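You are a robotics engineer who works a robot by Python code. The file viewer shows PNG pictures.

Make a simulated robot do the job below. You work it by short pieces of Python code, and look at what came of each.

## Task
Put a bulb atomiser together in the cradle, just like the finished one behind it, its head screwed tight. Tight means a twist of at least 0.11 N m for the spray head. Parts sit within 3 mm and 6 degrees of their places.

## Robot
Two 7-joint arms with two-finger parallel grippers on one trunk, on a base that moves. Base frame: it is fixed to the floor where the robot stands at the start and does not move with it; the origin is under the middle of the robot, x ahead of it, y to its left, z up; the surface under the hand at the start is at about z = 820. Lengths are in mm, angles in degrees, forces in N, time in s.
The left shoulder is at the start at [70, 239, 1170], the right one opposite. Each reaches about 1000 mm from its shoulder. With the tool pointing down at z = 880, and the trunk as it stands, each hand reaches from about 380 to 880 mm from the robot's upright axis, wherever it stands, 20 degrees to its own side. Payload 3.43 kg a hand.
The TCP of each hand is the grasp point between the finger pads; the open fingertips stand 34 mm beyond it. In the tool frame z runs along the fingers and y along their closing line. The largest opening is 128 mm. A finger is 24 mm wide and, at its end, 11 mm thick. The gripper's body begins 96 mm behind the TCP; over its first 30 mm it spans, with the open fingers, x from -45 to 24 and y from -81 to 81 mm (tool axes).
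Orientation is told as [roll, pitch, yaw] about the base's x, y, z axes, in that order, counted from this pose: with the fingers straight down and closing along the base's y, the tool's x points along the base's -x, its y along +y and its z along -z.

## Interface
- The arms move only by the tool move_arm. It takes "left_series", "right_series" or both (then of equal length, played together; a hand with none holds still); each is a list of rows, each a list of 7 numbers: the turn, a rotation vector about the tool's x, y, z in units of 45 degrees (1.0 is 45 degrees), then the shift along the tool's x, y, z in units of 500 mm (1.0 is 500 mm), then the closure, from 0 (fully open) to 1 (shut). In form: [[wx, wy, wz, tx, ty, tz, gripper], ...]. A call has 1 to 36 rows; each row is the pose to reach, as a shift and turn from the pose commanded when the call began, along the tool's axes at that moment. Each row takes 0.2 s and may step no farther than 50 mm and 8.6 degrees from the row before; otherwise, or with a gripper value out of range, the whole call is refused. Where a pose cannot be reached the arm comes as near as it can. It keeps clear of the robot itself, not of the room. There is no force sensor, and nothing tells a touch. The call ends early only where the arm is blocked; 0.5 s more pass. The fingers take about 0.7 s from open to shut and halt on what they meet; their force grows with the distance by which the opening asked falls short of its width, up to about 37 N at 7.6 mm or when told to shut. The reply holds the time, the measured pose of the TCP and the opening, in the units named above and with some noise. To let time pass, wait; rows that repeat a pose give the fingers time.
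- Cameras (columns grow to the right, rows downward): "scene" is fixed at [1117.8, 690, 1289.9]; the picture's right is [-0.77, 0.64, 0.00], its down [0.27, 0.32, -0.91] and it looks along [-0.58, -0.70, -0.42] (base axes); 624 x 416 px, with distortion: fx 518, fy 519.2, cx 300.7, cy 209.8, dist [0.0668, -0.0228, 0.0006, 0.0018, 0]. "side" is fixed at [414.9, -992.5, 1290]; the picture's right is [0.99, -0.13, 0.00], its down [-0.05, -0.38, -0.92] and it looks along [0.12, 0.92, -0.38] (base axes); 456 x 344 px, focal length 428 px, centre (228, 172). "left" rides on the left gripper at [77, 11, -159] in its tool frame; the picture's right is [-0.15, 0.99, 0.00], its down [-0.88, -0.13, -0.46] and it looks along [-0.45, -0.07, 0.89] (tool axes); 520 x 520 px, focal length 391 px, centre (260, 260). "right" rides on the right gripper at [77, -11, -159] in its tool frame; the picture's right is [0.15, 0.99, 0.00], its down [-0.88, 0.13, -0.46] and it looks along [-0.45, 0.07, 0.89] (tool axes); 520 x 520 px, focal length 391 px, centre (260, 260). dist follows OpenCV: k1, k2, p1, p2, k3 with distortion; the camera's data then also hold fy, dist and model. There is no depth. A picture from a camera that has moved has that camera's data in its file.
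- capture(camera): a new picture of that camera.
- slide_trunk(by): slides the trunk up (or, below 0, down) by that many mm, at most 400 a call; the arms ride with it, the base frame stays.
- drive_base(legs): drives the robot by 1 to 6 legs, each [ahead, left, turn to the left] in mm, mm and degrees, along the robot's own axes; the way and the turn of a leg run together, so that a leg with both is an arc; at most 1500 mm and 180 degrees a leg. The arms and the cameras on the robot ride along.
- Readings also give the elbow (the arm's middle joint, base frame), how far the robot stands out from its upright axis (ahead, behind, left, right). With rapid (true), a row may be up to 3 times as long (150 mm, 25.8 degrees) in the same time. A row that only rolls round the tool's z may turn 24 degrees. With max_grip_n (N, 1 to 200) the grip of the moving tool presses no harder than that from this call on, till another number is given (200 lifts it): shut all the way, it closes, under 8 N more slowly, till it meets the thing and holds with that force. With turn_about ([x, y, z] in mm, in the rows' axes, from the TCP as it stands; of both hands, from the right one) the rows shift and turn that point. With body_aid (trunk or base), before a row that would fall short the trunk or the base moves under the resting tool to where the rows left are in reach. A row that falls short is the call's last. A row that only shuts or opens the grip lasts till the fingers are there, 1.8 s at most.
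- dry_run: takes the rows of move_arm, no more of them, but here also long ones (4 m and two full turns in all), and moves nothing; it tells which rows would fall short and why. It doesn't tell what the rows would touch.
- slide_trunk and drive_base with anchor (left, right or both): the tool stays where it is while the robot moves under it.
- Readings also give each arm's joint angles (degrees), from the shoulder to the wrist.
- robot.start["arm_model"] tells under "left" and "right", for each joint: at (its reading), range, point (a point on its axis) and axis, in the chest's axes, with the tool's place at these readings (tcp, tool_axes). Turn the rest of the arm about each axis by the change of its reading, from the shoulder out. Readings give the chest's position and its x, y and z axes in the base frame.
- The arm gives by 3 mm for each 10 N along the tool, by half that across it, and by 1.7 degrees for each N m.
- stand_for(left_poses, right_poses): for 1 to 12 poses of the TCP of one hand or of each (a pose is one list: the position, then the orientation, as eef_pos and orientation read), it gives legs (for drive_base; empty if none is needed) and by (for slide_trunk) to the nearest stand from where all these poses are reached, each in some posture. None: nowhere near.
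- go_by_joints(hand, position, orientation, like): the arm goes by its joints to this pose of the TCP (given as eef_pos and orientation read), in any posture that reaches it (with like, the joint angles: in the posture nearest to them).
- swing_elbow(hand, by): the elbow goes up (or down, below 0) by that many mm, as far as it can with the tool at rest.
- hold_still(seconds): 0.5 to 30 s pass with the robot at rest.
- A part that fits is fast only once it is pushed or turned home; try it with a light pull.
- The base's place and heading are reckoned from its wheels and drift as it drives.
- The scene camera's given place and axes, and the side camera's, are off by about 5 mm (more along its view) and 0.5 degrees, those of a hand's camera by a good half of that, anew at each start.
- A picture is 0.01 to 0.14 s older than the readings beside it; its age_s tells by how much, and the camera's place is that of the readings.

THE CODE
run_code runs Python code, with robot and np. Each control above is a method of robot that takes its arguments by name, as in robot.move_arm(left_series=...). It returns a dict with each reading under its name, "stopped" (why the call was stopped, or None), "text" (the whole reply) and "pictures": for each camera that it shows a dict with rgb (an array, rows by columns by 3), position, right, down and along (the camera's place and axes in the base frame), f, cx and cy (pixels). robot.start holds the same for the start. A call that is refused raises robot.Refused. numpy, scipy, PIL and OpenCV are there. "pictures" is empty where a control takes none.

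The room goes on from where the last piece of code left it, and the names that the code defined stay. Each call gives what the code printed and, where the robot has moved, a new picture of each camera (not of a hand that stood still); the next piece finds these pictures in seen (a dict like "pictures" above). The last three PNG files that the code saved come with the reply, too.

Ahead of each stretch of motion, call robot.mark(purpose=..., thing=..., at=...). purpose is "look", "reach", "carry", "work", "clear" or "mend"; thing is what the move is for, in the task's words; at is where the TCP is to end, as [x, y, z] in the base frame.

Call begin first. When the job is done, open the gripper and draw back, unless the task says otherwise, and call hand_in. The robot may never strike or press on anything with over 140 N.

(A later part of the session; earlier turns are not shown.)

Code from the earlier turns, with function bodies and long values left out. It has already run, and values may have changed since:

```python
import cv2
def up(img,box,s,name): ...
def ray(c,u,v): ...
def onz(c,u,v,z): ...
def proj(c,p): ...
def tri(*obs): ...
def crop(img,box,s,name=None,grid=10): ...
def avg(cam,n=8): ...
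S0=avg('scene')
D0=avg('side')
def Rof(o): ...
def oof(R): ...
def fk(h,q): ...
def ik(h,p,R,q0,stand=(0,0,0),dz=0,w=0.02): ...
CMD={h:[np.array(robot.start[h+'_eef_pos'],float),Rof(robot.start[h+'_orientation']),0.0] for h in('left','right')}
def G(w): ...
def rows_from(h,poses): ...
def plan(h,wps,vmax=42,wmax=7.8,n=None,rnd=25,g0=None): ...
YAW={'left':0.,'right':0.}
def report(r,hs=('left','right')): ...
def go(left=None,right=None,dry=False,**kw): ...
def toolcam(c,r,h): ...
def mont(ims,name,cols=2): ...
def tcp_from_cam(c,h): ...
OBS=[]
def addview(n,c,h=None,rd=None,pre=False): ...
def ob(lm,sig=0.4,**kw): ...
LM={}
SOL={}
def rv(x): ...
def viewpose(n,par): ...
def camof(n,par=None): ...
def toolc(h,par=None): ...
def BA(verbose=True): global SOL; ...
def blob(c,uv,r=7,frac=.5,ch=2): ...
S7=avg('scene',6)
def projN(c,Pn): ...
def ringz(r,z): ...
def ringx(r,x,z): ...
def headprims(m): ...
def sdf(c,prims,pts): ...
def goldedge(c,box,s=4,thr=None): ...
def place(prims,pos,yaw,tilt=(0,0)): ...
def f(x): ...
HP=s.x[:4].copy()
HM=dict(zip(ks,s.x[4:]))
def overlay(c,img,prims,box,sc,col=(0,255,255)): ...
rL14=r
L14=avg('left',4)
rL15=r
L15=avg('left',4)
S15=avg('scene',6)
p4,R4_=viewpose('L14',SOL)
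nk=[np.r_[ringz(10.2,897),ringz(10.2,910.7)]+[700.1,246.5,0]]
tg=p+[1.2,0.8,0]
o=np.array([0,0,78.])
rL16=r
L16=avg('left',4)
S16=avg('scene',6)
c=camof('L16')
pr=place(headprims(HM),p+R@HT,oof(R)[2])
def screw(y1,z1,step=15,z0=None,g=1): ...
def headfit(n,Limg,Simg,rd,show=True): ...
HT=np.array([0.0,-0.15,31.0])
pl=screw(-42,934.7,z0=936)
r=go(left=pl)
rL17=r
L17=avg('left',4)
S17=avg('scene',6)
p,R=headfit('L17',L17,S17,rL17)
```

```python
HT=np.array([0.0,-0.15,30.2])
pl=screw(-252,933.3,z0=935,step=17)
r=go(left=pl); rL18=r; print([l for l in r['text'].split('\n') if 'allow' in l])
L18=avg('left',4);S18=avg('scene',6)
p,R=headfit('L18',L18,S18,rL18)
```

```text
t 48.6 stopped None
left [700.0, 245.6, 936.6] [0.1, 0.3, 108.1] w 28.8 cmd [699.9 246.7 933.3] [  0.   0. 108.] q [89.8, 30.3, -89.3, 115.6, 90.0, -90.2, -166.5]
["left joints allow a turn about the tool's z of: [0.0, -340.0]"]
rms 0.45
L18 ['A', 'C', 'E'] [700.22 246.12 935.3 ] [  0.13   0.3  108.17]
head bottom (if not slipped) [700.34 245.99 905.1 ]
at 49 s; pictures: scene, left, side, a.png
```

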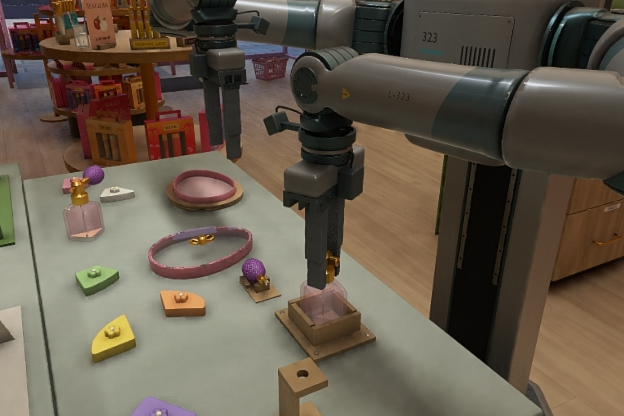

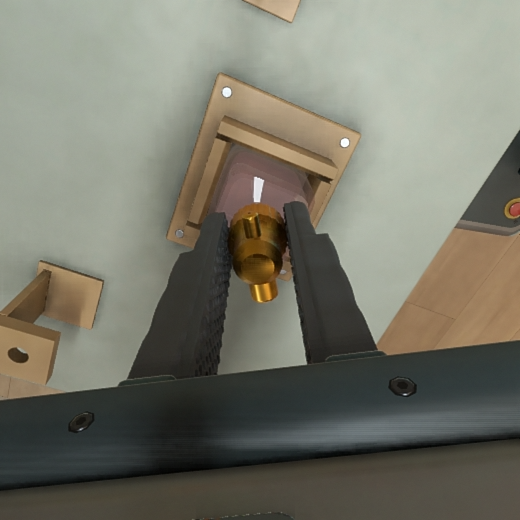

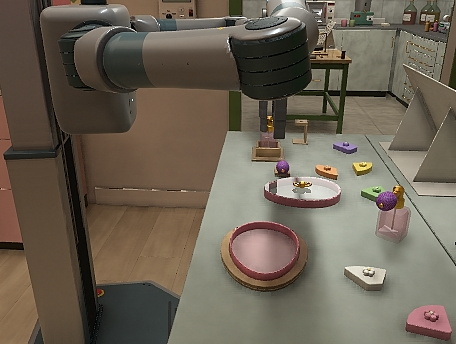

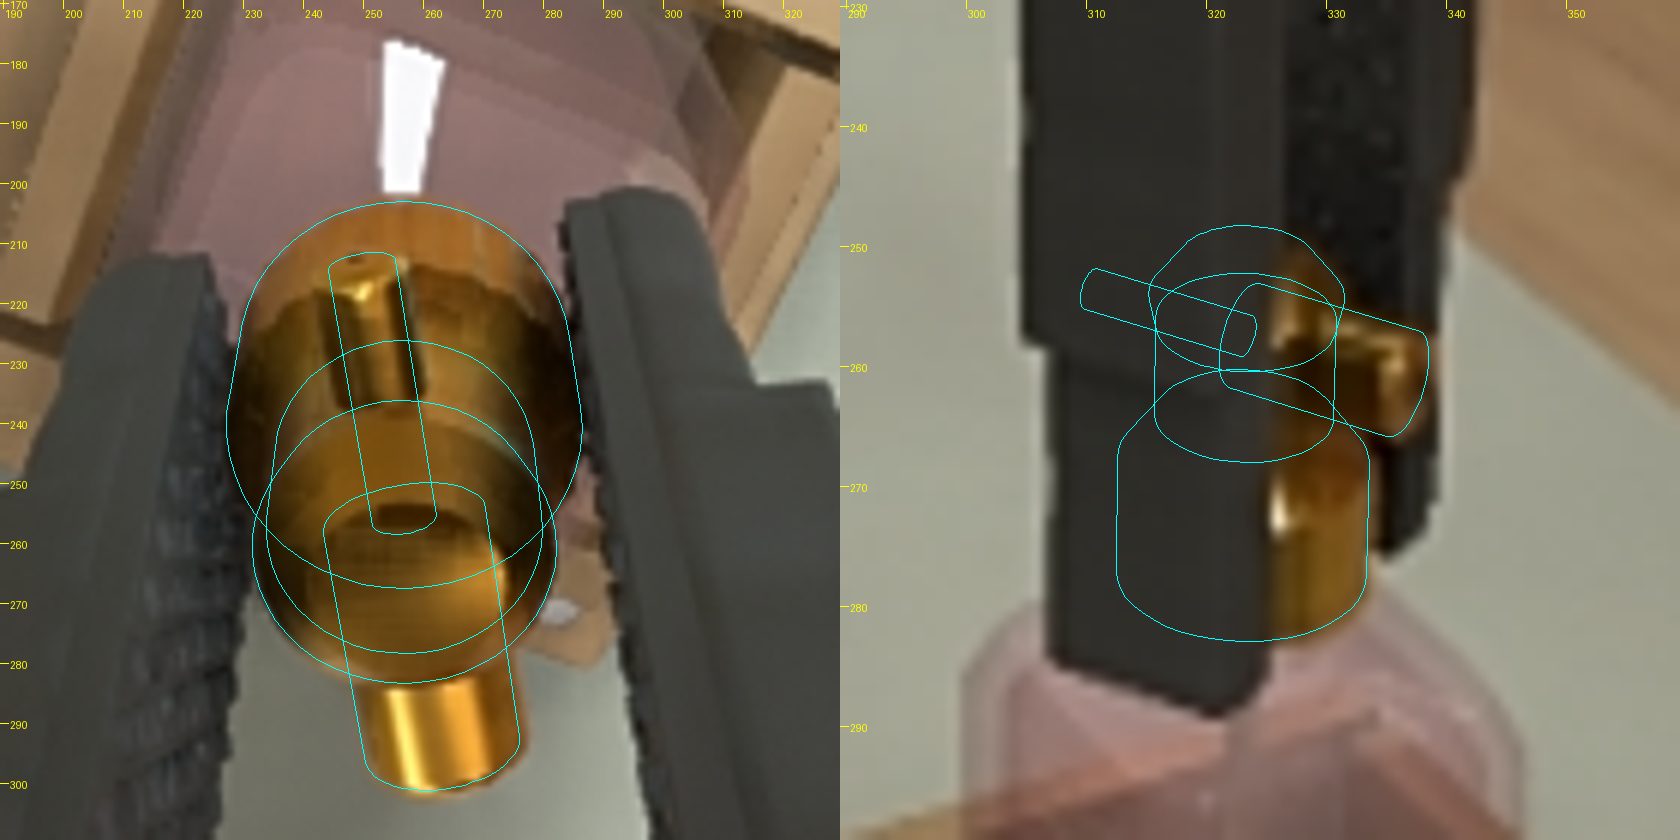

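```python
def rsq(hw,rc,z):
    out=[]
    for k,(sx,sy) in enumerate([(1,1),(-1,1),(-1,-1),(1,-1)]):
        for a in np.linspace(0,np.pi/2,7)+k*np.pi/2: out.append([sx*(hw-rc)+rc*np.cos(a),sy*(hw-rc)+rc*np.sin(a),z])
    return np.array(out)
BOT=[np.r_[rsq(26,8,0),rsq(27,8,2),rsq(27,8,58),rsq(24,9,63),ringz(10,70)],np.r_[ringz(10,70),ringz(10,83.3)]]
cS,cD=camof('S'),camof('D')
fb=np.array([852.8,-264.5,821.]); 
pr=place(BOT,fb,41)+place(headprims(HM),fb+[0,0,70.5],221)
mont([overlay(cS,S0['rgb'],pr,(55,160,115,248),10),overlay(cD,D0['rgb'],pr,(365,178,420,250),12),overlay(cS,S7['rgb'],place(BOT,[699.5,246.8,827.3],-12),(290,260,360,335),11)],'a.png',3)
```

```text
at 49 s; pictures: none, as the robot has not moved
```

View /workdir/runs/start0/a.png

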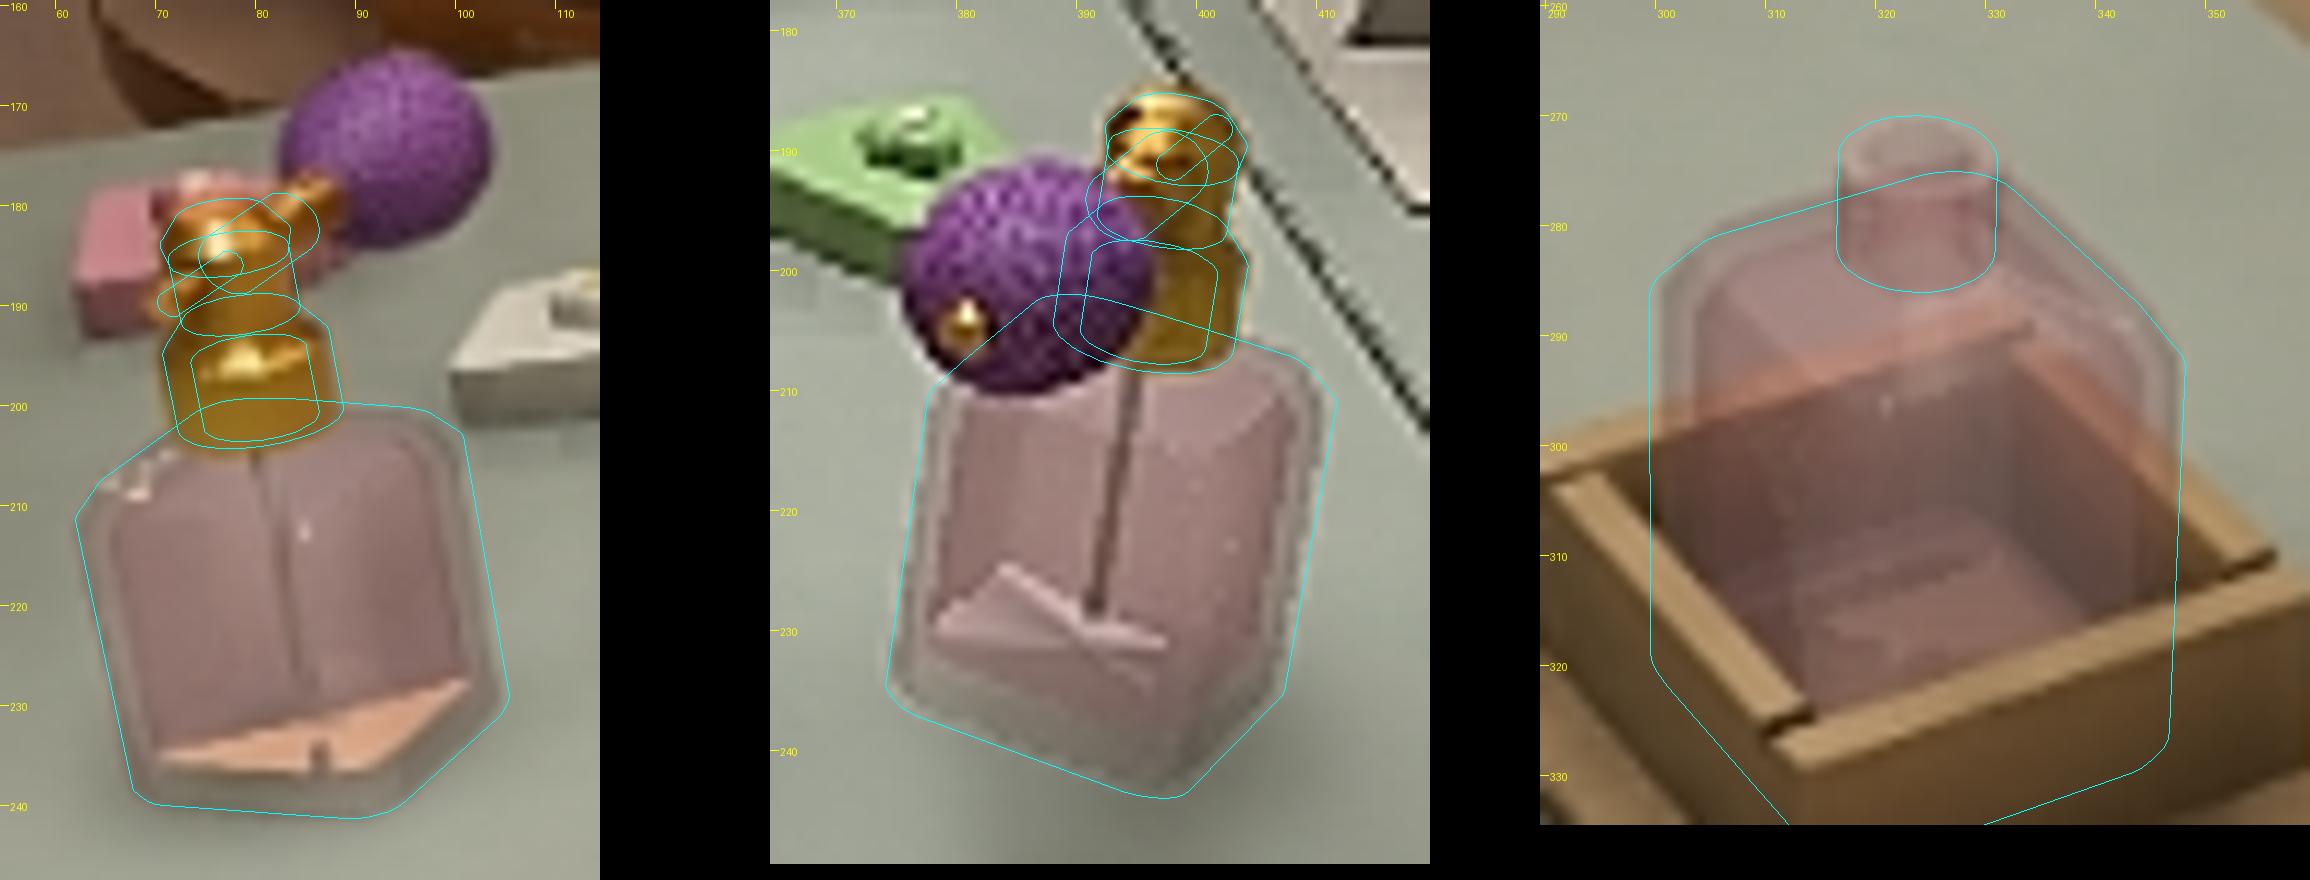

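```python
def regrip(y1,z1,w=54):
    c=CMD['left'][0].copy(); y0=YAW['left']
    pl=[(c,np.array([0,0,y0]),G(w))]+screw(y1,z1,step=22.5,g=G(w))
    return pl+[(pl[-1][0],pl[-1][1],1.0)]
pl=regrip(85,938.0)
r=go(left=pl); rL19=r; print([l for l in r['text'].split('\n') if 'allow' in l])
L19=avg('left',4);S19=avg('scene',6)
def headfit(n,Limg,Simg,rd,zb,yaw,name='a.png'):
    addview(n,Limg,'left',rd); c=camof(n)
    for k in 'ABCE':
        q=proj(c,LM[k])
        if 10<q[0]<510 and 10<q[1]<340:
            u,v=int(q[0]),int(q[1]); patch=Limg['rgb'][v-3:v+4,u-3:u+4].astype(float)
            if patch[...,2].mean()>120 and abs(patch[...,0].mean()-patch[...,2].mean())<25: ob(k,.4,**{n:blob(Limg,q,8)})
    BA(False); p,R=viewpose(n,SOL); print(n,[o[0] for o in OBS if o[1]==n],p.round(2),oof(R).round(2))
    q=p+R@[0,-.15,p[2]-zb]
    pr=place(headprims(HM),q,yaw)
    mont([overlay(camof(n),Limg['rgb'],pr,(190,170,330,310),6),overlay(camof('S'),Simg['rgb'],pr,(290,230,360,300),12)],name)
    return p,R
p,R=headfit('L19',L19,S19,rL19,904.8,108,'h19.png')
```

```text
t 55.0 stopped None
left [700.7, 246.1, 938.5] [0.1, 0.4, 85.3] w 28.7 cmd [699.9 246.7 938. ] [ 0.  0. 85.] q [93.0, 30.5, -91.5, 115.6, 92.3, -88.4, 170.2]
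["left joints allow a turn about the tool's z of: [340.0, 0.0]"]
rms 0.45
L19 ['A', 'C'] [700.36 247.14 938.32] [ 0.1   0.38 85.19]
at 55 s; pictures: scene, left, side, h19.png
```

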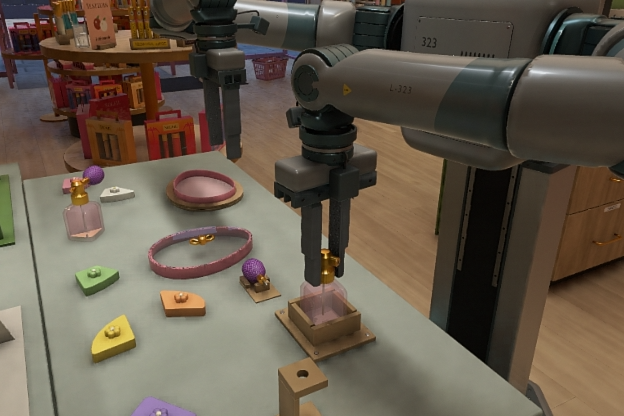

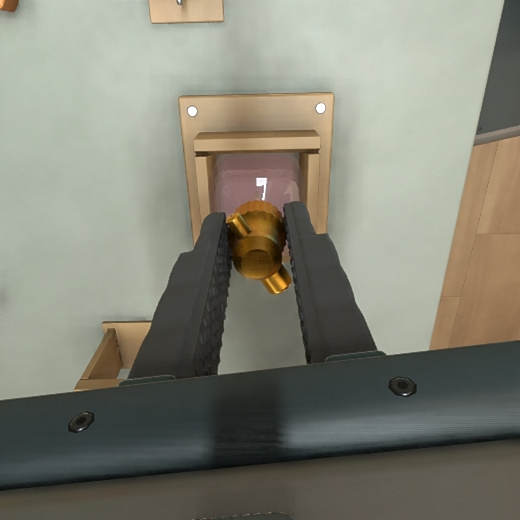

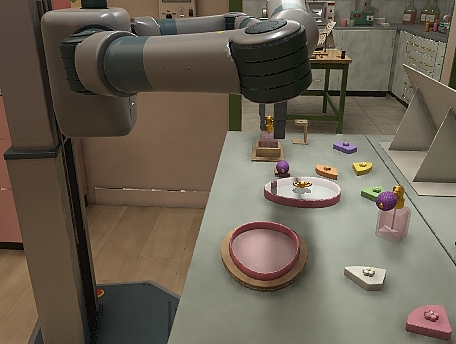

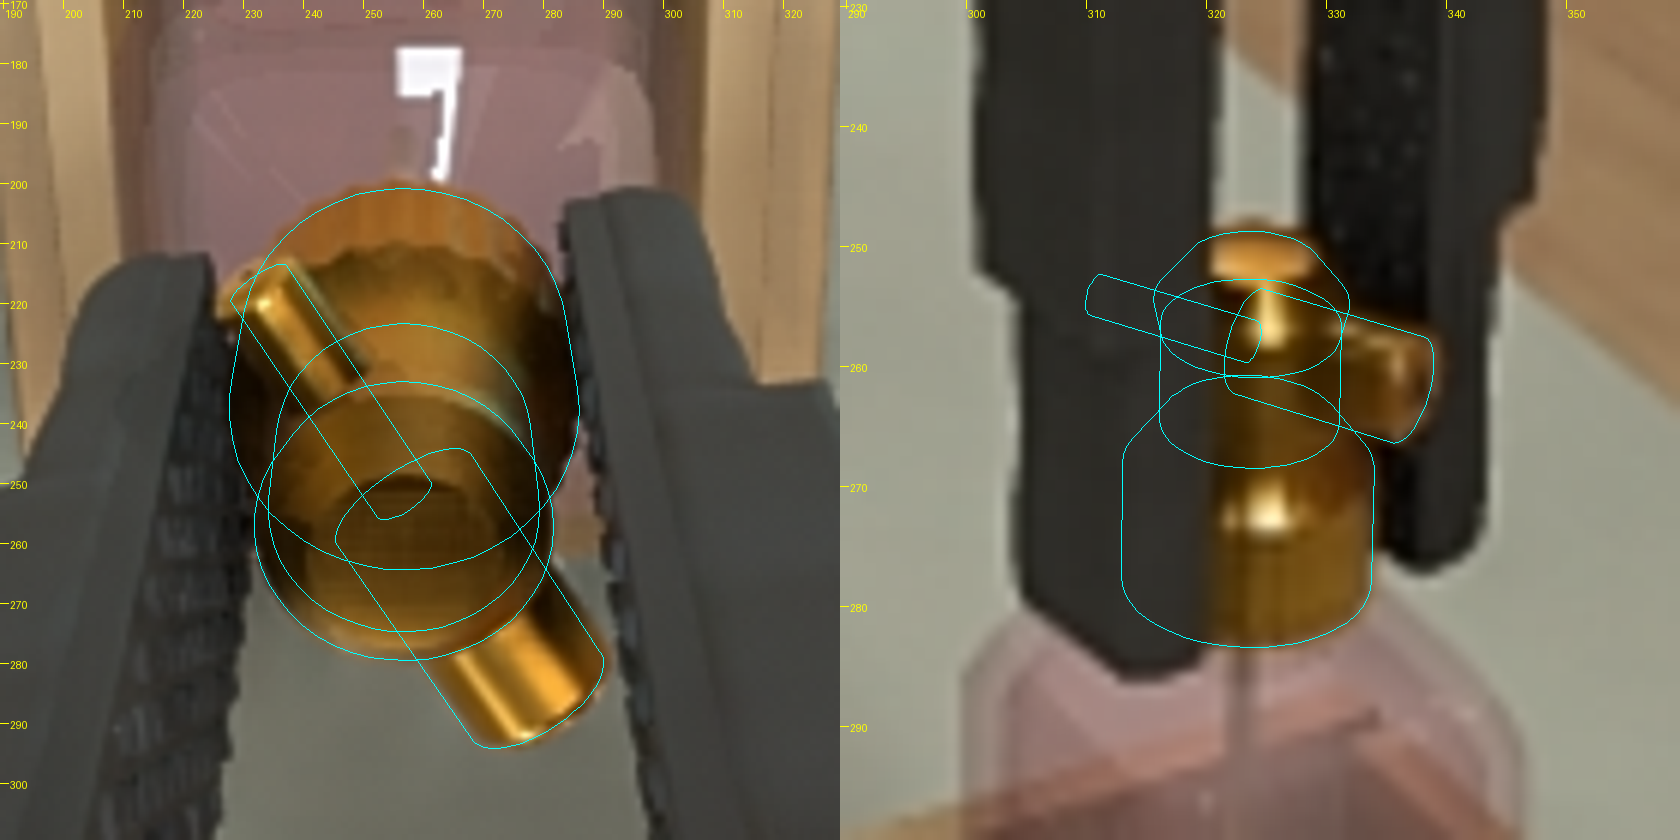

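```python
pl=screw(-254,934.2,z0=937.0,step=19)
r=go(left=pl); rL20=r
L20=avg('left',4);S20=avg('scene',6)
p,R=headfit('L20',L20,S20,rL20,902,129,'h20.png')
```

```text
t 59.3 stopped None
left [699.3, 246.8, 935.0] [0.1, 0.0, 106.1] w 28.7 cmd [699.9 246.7 934.2] [  0.   0. 106.] q [90.0, 30.3, -88.5, 115.5, 90.6, -91.1, -168.6]
rms 0.44
L20 ['A', 'C', 'E'] [699.74 247.31 934.57] [1.6000e-01 9.0000e-02 1.0615e+02]
at 59 s; pictures: scene, left, side, h20.png
```

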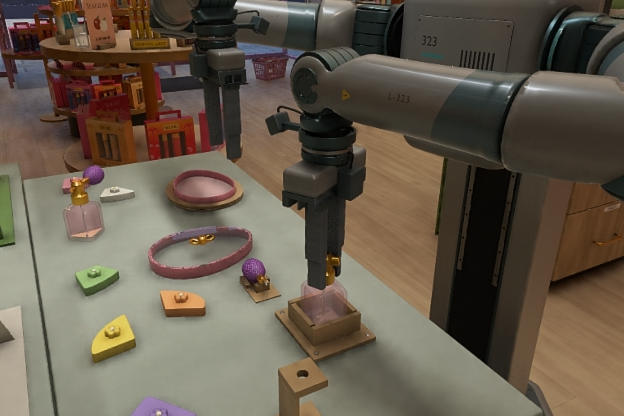

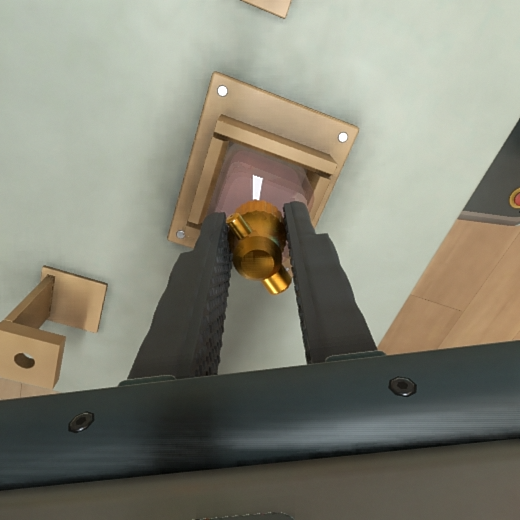

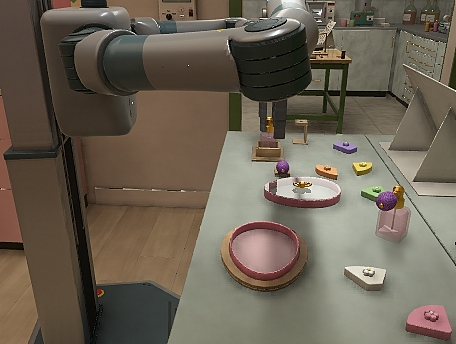

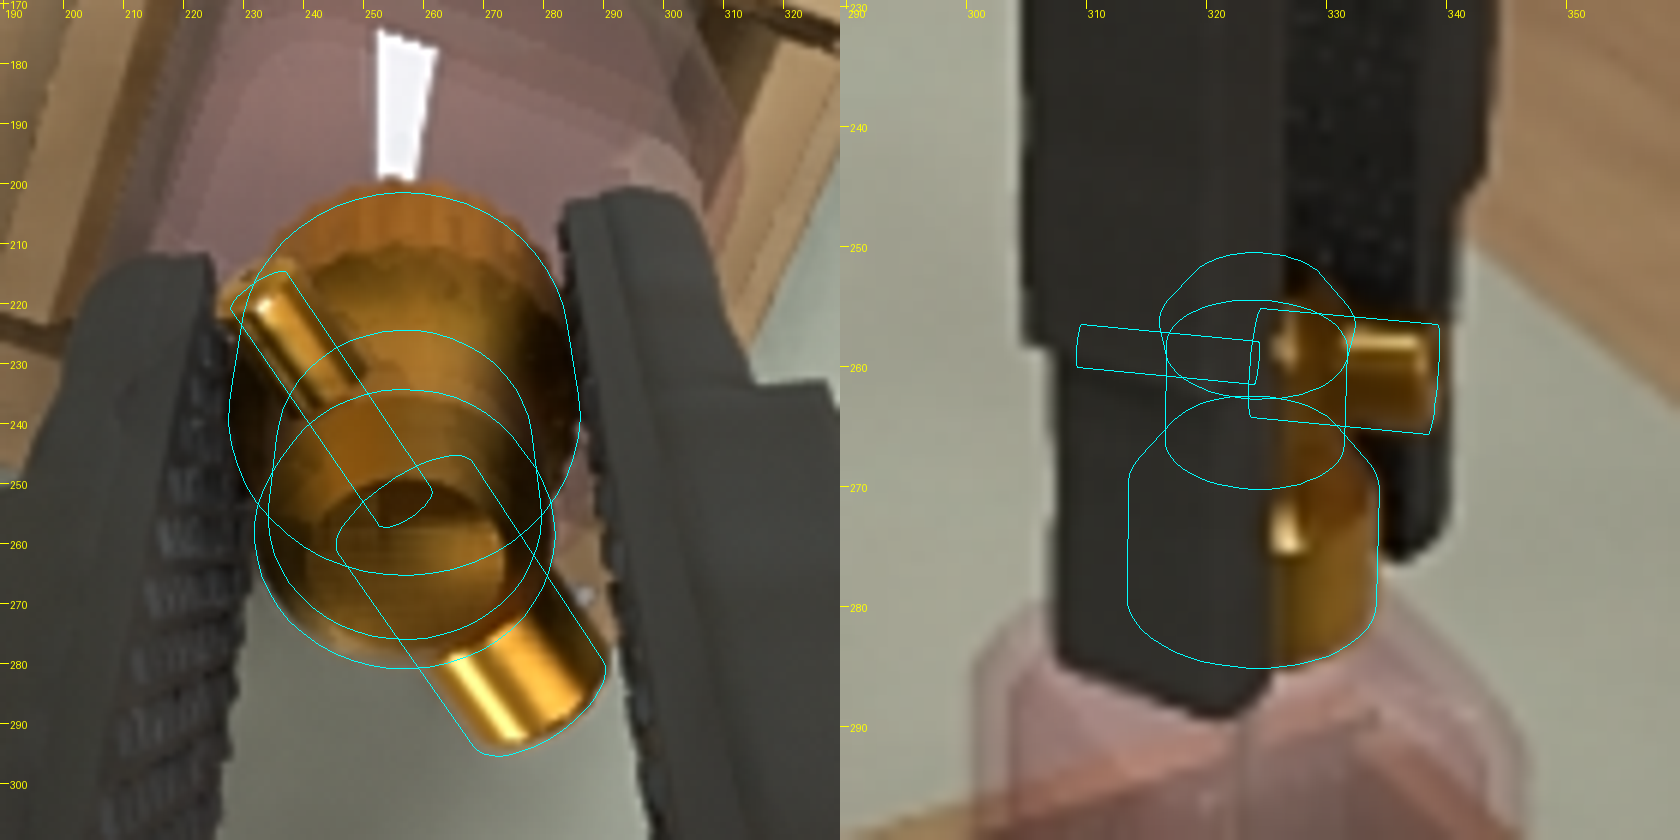

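```python
pl=regrip(-27,935.0)
sv=list(CMD['left']);y_=YAW['left']; CMD['left'][0]=pl[-1][0].copy(); YAW['left']=-27
pl+=screw(-254,932.3,z0=934.4,step=19)
CMD['left']=sv;YAW['left']=y_
print(len(pl))
r=go(left=pl); rL21=r
L21=avg('left',4);S21=avg('scene',6)
p,R=headfit('L21',L21,S21,rL21,899.5,-98,'h21.png')
```

```text
27
t 68.1 stopped None
left [700.3, 244.7, 933.2] [0.3, 0.2, 106.3] w 28.2 cmd [699.9 246.7 932.3] [  0.   0. 106.] q [90.1, 30.1, -89.0, 115.4, 90.6, -90.7, -168.5]
rms 0.44
L21 ['A', 'C', 'E'] [700.3  245.78 932.43] [  0.27   0.14 106.3 ]
at 68 s; pictures: scene, side, h21.png
```

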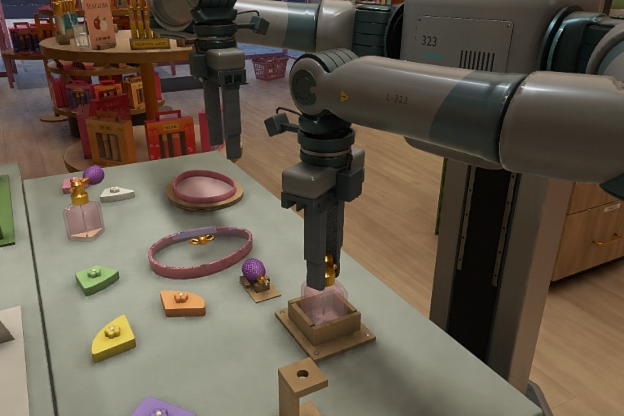

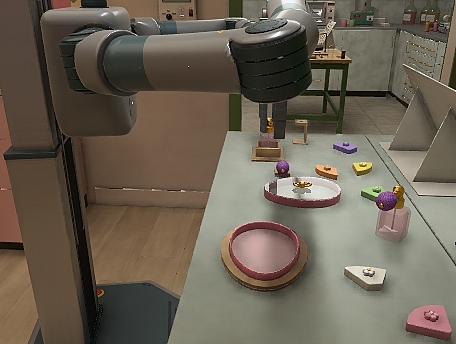

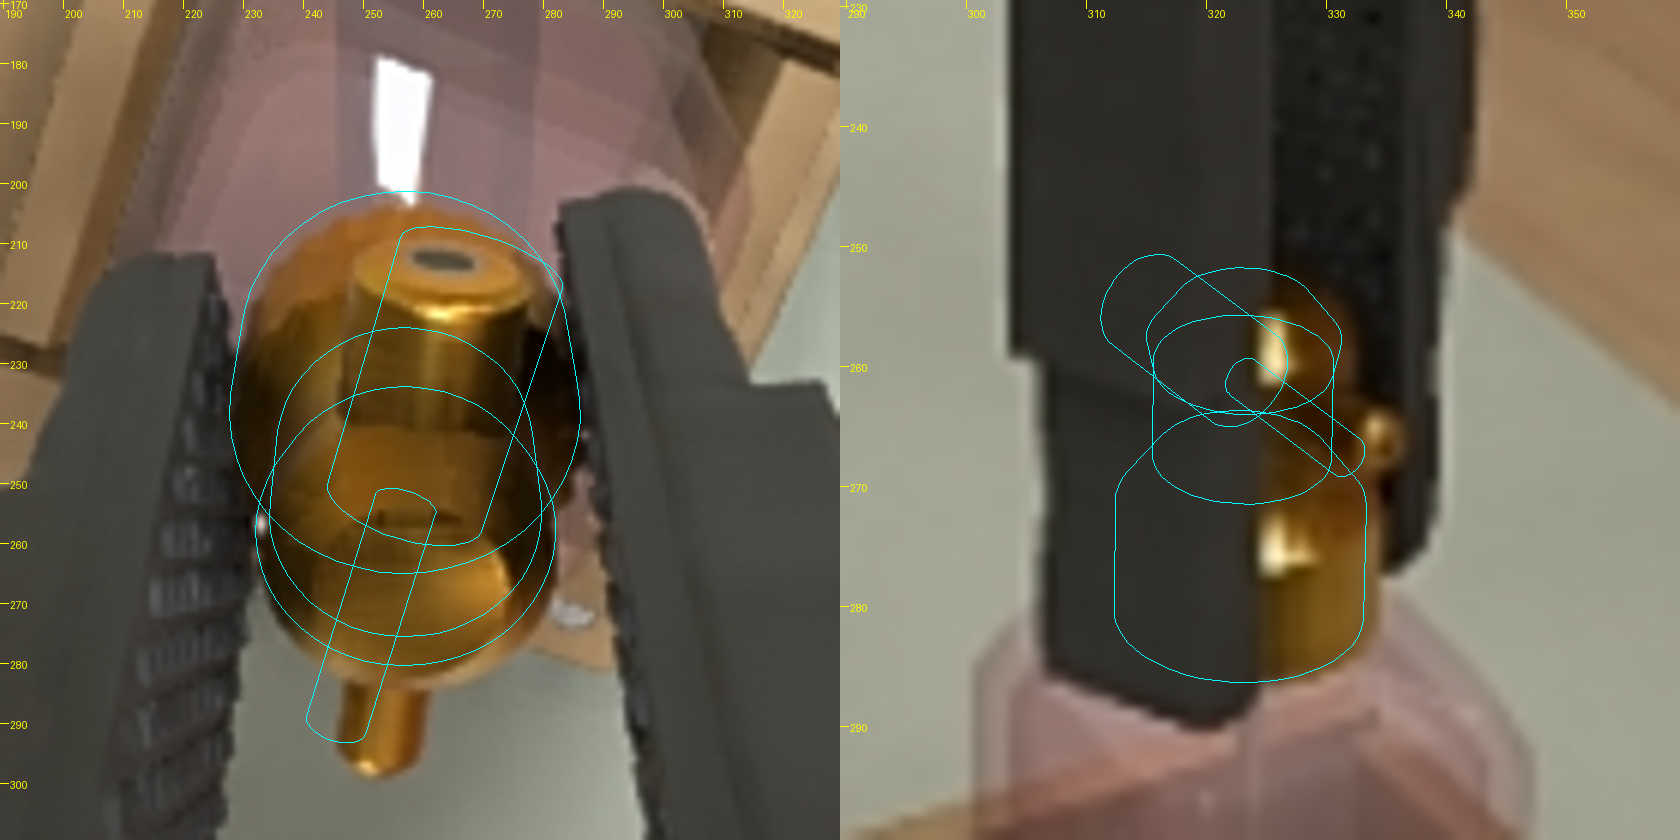

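```python
c=camof('L21'); cS=camof('S')
print('nozzle tip',tri((c,252.3,294.5),(cS,334.7,266.3)))
for z in(930.5,931.5):
    a=onz(c,263.2,212.7,z); b=onz(c,252.3,294.5,z); d=a-b; print(z,a.round(1),b.round(1),((a+b)/2).round(1),np.degrees(np.arctan2(d[1],d[0])).round(1),np.linalg.norm(d).round(1))
print('top',onz(c,257.3,268,941.5))
ims=[crop(x['rgb'],(305,240,345,295),11,grid=5) for x in(S16,S18,S19,S20,S21)]
mont(ims,'h21b.png',3)
mont([crop(L20['rgb'],(150,60,370,280),4),crop(L21['rgb'],(150,60,370,280),4)],'h21c.png')
for n in('L18','L20','L21'): print(n,[(o[0],o[2].round(2)) for o in OBS if o[1]==n], oof(viewpose(n,SOL)[1]).round(2))
```

```text
nozzle tip (array([699.5, 267.2, 932. ]), [0.3, 0.3])
930.5 [700.3 226.  930.5] [699.6 267.9 930.5] [700.  247.  930.5] -89.0 41.9
931.5 [700.4 225.7 931.5] [699.7 267.3 931.5] [700.  246.5 931.5] -89.0 41.6
top [700.01653617 247.48184892 941.5       ]
L18 [('A', array([344.43, 142.18])), ('C', array([226.34,  91.74])), ('E', array([178.71, 233.28]))] [  0.13   0.3  108.17]
L20 [('A', array([342.55, 136.72])), ('C', array([222.  ,  90.43])), ('E', array([180.05, 234.07]))] [1.6000e-01 9.0000e-02 1.0615e+02]
L21 [('A', array([343.27, 140.12])), ('C', array([222.17,  93.53])), ('E', array([179.79, 237.25]))] [  0.27   0.14 106.3 ]
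at 68 s; pictures: h21b.png, h21c.png
```

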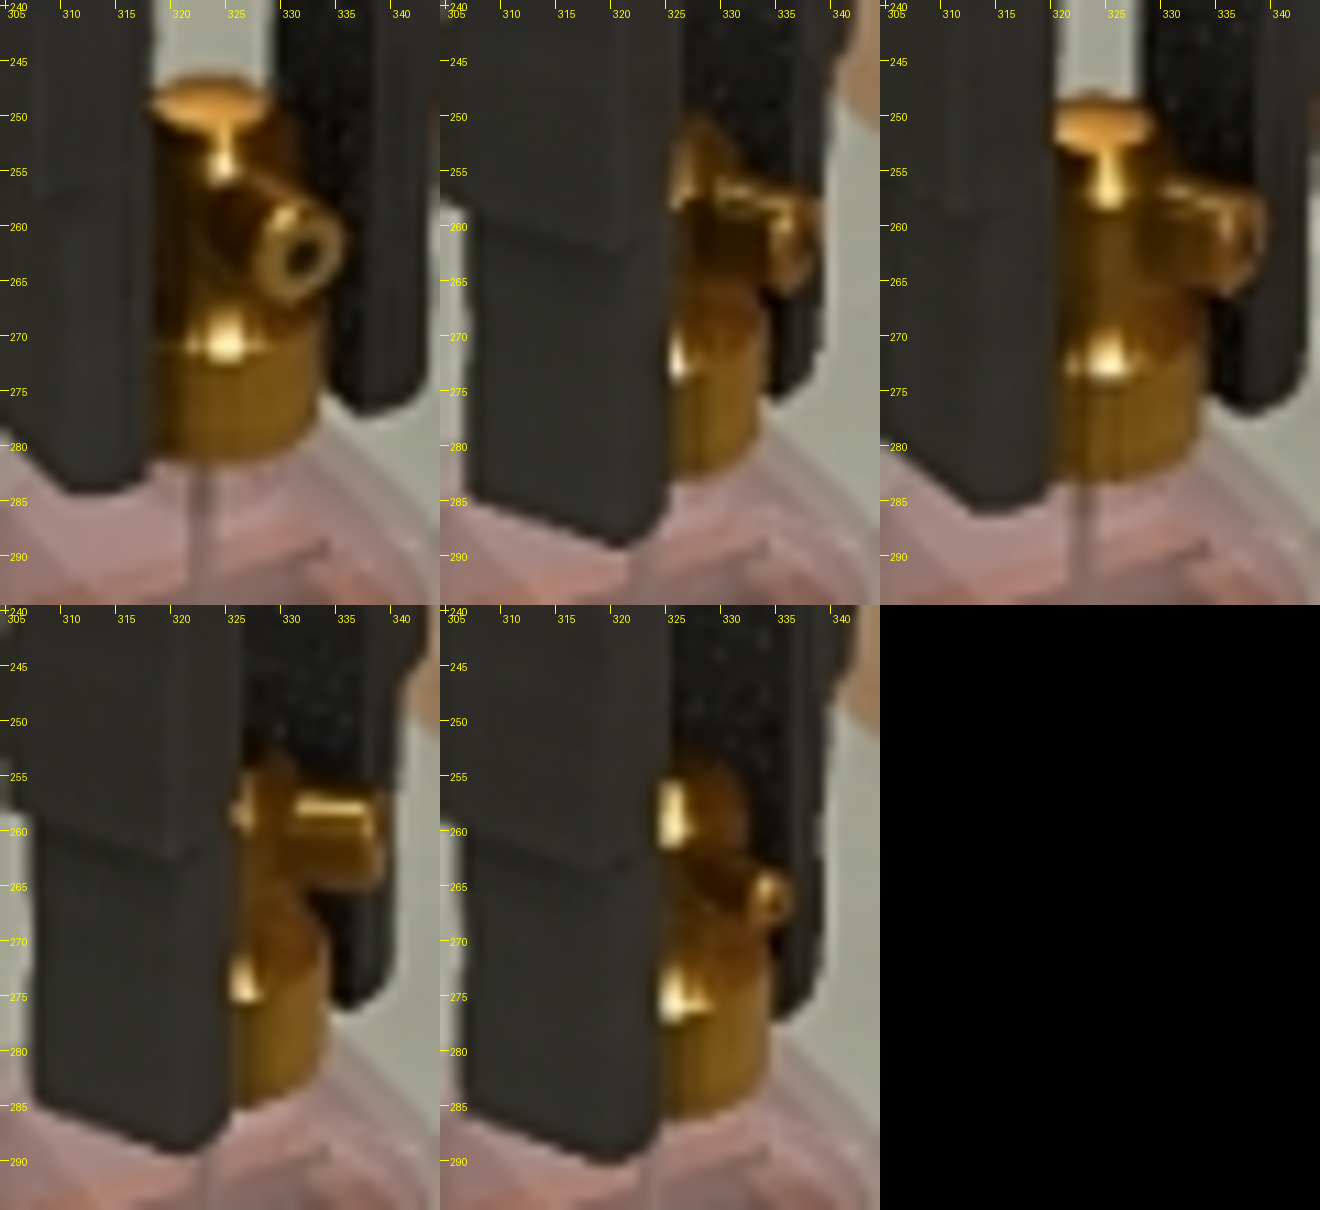

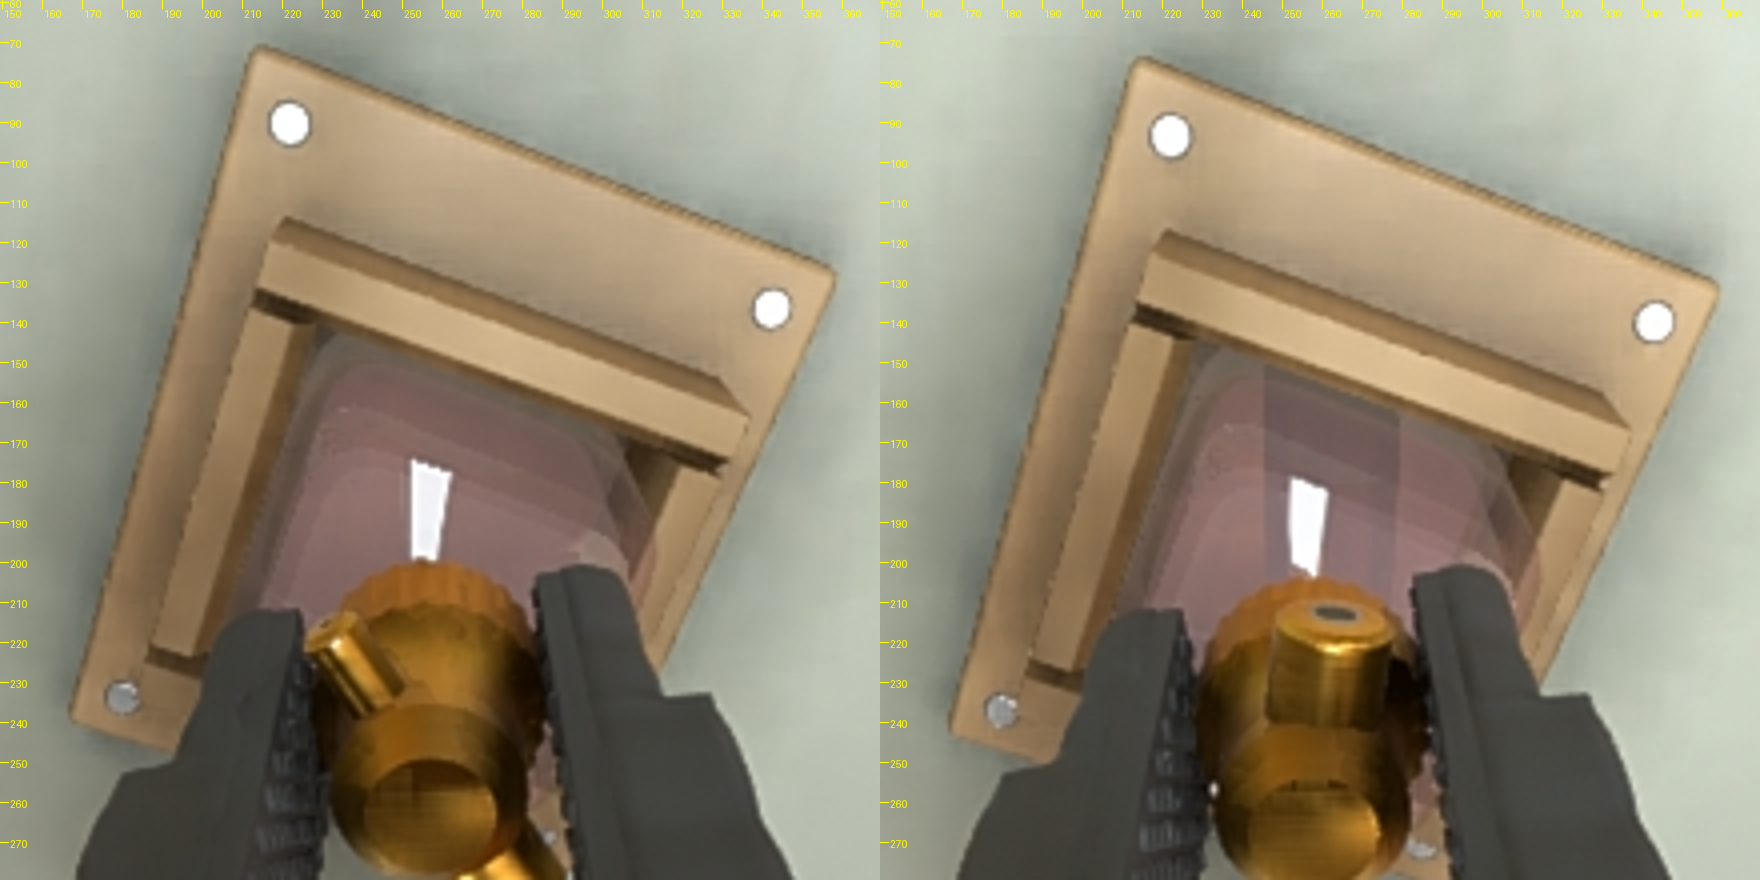

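```python
pl=regrip(-68,933.0)
r=go(left=pl,max_grip_n=22); rL22=r
L22=avg('left',4);S22=avg('scene',6)
p,R=headfit('L22',L22,S22,rL22,899.8,-89,'h22.png')
o=lambda y: np.array([0,0,y])
c0=CMD['left'][0].copy()
pl=[(c0,o(y),1) for y in(-71,-76,-81,-85,-88)]
r=go(left=pl); rL23=r
L23=avg('left',4);S23=avg('scene',6)
p,R=headfit('L23',L23,S23,rL23,899.8,-89,'h23.png')
```

```text
t 72.4 stopped None
left [699.9, 245.3, 931.3] [-0.1, -0.1, -67.6] w 28.3 cmd [699.9 246.7 933. ] [  0.   0. -68.] q [89.9, 30.3, -89.4, 115.7, 90.1, -90.4, 17.7]
rms 0.44
L22 ['A', 'B', 'E'] [700.25 246.79 931.53] [-1.000e-01 -3.000e-02 -6.766e+01]
t 73.8 stopped None
left [700.0, 245.0, 931.3] [-0.2, -0.2, -87.3] w 28.1 cmd [699.9 246.7 933. ] [  0.   0. -88.] q [89.6, 30.3, -88.9, 115.6, 90.1, -90.7, -2.0]
rms 0.44
L23 ['B', 'E'] [700.26 246.36 931.32] [ -0.21  -0.15 -87.28]
at 74 s; pictures: scene, left, side, h22.png, h23.png
```

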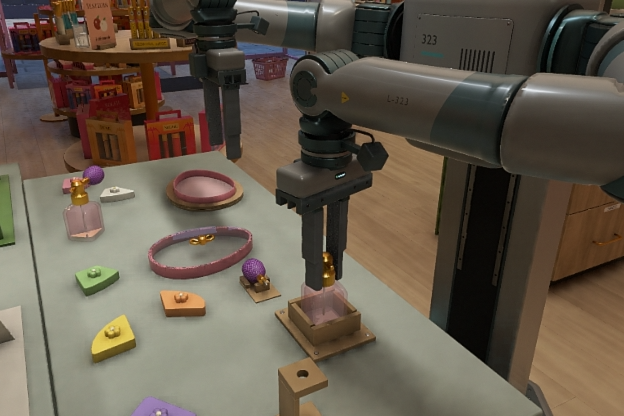

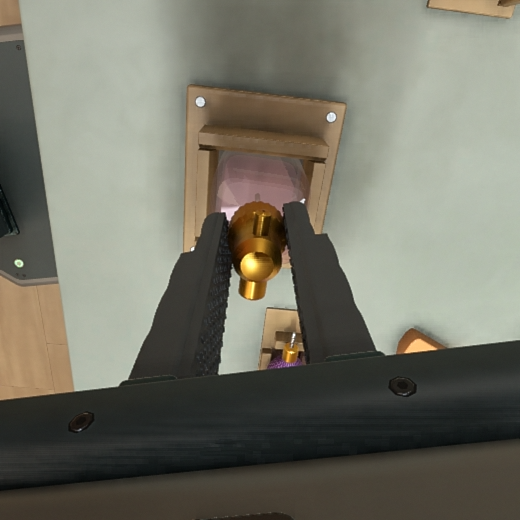

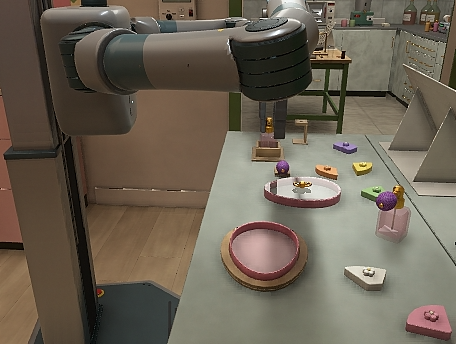

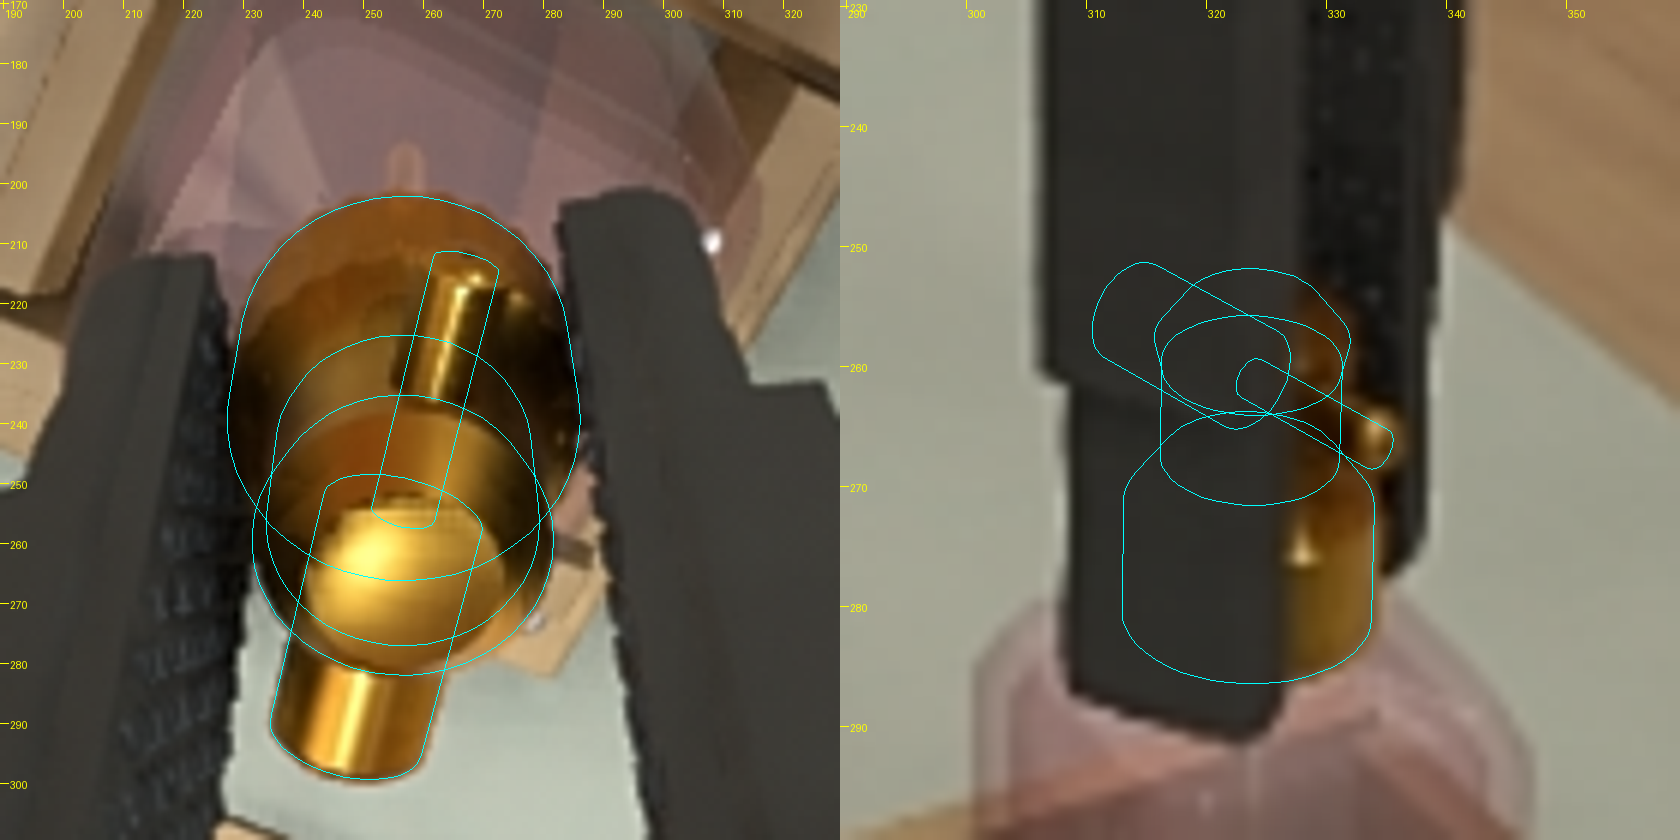

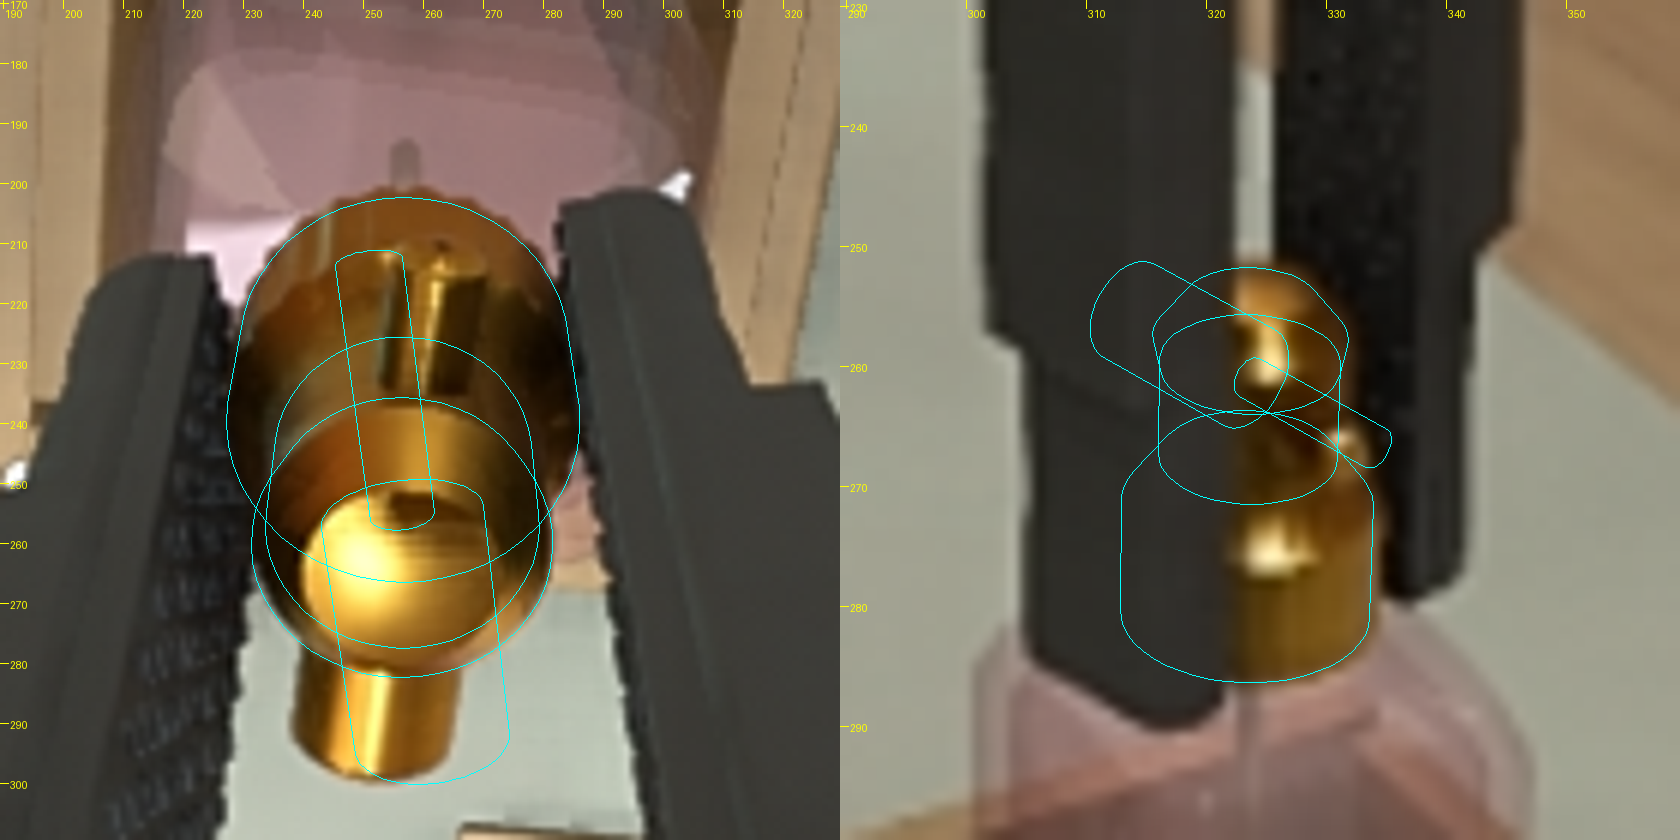

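```python
robot.mark(purpose='clear',thing='spray head',at=[700,246.7,985])
c0=CMD['left'][0].copy()
r=go(left=[(c0,o(-88),G(56))]); rL24=r
L24=avg('left',6);S24=avg('scene',8); D24=avg('side',4)
p,R=headfit('L24',L24,S24,rL24,899.7,-103.5,'h24.png')
def ang(img):
    a=blob(img,(200,101.5),8);b=blob(img,(331,117),8); return a.round(2),b.round(2),np.degrees(np.arctan2(*(b-a)[::-1])).round(3)
print(ang(L23),ang(L24))
def rigid(a,b,mask):
    ga=cv2.cvtColor(a['rgb'],cv2.COLOR_RGB2GRAY).astype(np.float32);gb=cv2.cvtColor(b['rgb'],cv2.COLOR_RGB2GRAY).astype(np.float32)
    pts=cv2.goodFeaturesToTrack(ga,60,0.02,8,mask=mask)
    q,st,_=cv2.calcOpticalFlowPyrLK(ga.astype(np.uint8),gb.astype(np.uint8),pts,None,winSize=(15,15),maxLevel=1)
    return pts[st[:,0]==1,0],q[st[:,0]==1,0]
m=np.zeros((520,520),np.uint8); m[:130]=1; m[:280,:90]=1; m[310:350,400:]=1
a,b=rigid(L23,L24,m); c=camof('L23')
def rays(P_): 
    d=np.c_[(P_-260)/391,np.ones(len(P_))]; return d
A_=np.array([onz(c,*x,826) for x in a]);B_=np.array([onz(c,*x,826) for x in b])
M,inl=cv2.estimateAffinePartial2D(A_[:,:2].astype(np.float32),B_[:,:2].astype(np.float32),ransacReprojThreshold=.4); print('apparent turn',np.degrees(np.arctan2(M[1,0],M[0,0])),inl.sum(),len(inl))
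```

```text
t 74.4 stopped None
left [700.6, 246.1, 932.0] [-0.4, -0.2, -87.8] w 55.8 cmd [699.9 246.7 933. ] [  0.   0. -88.] q [89.7, 30.3, -88.9, 115.4, 90.2, -90.8, -2.6]
rms 0.44
L24 ['B', 'E'] [700.85 246.62 932.71] [ -0.32  -0.18 -87.78]
(array([199.84, 101.39]), array([330.92, 116.9 ]), np.float64(6.745)) (array([199.06, 101.86]), array([329.47, 116.05]), np.float64(6.211))
apparent turn 0.49580099553754914 14 41
at 74 s; pictures: scene, left, side, h24.png
```

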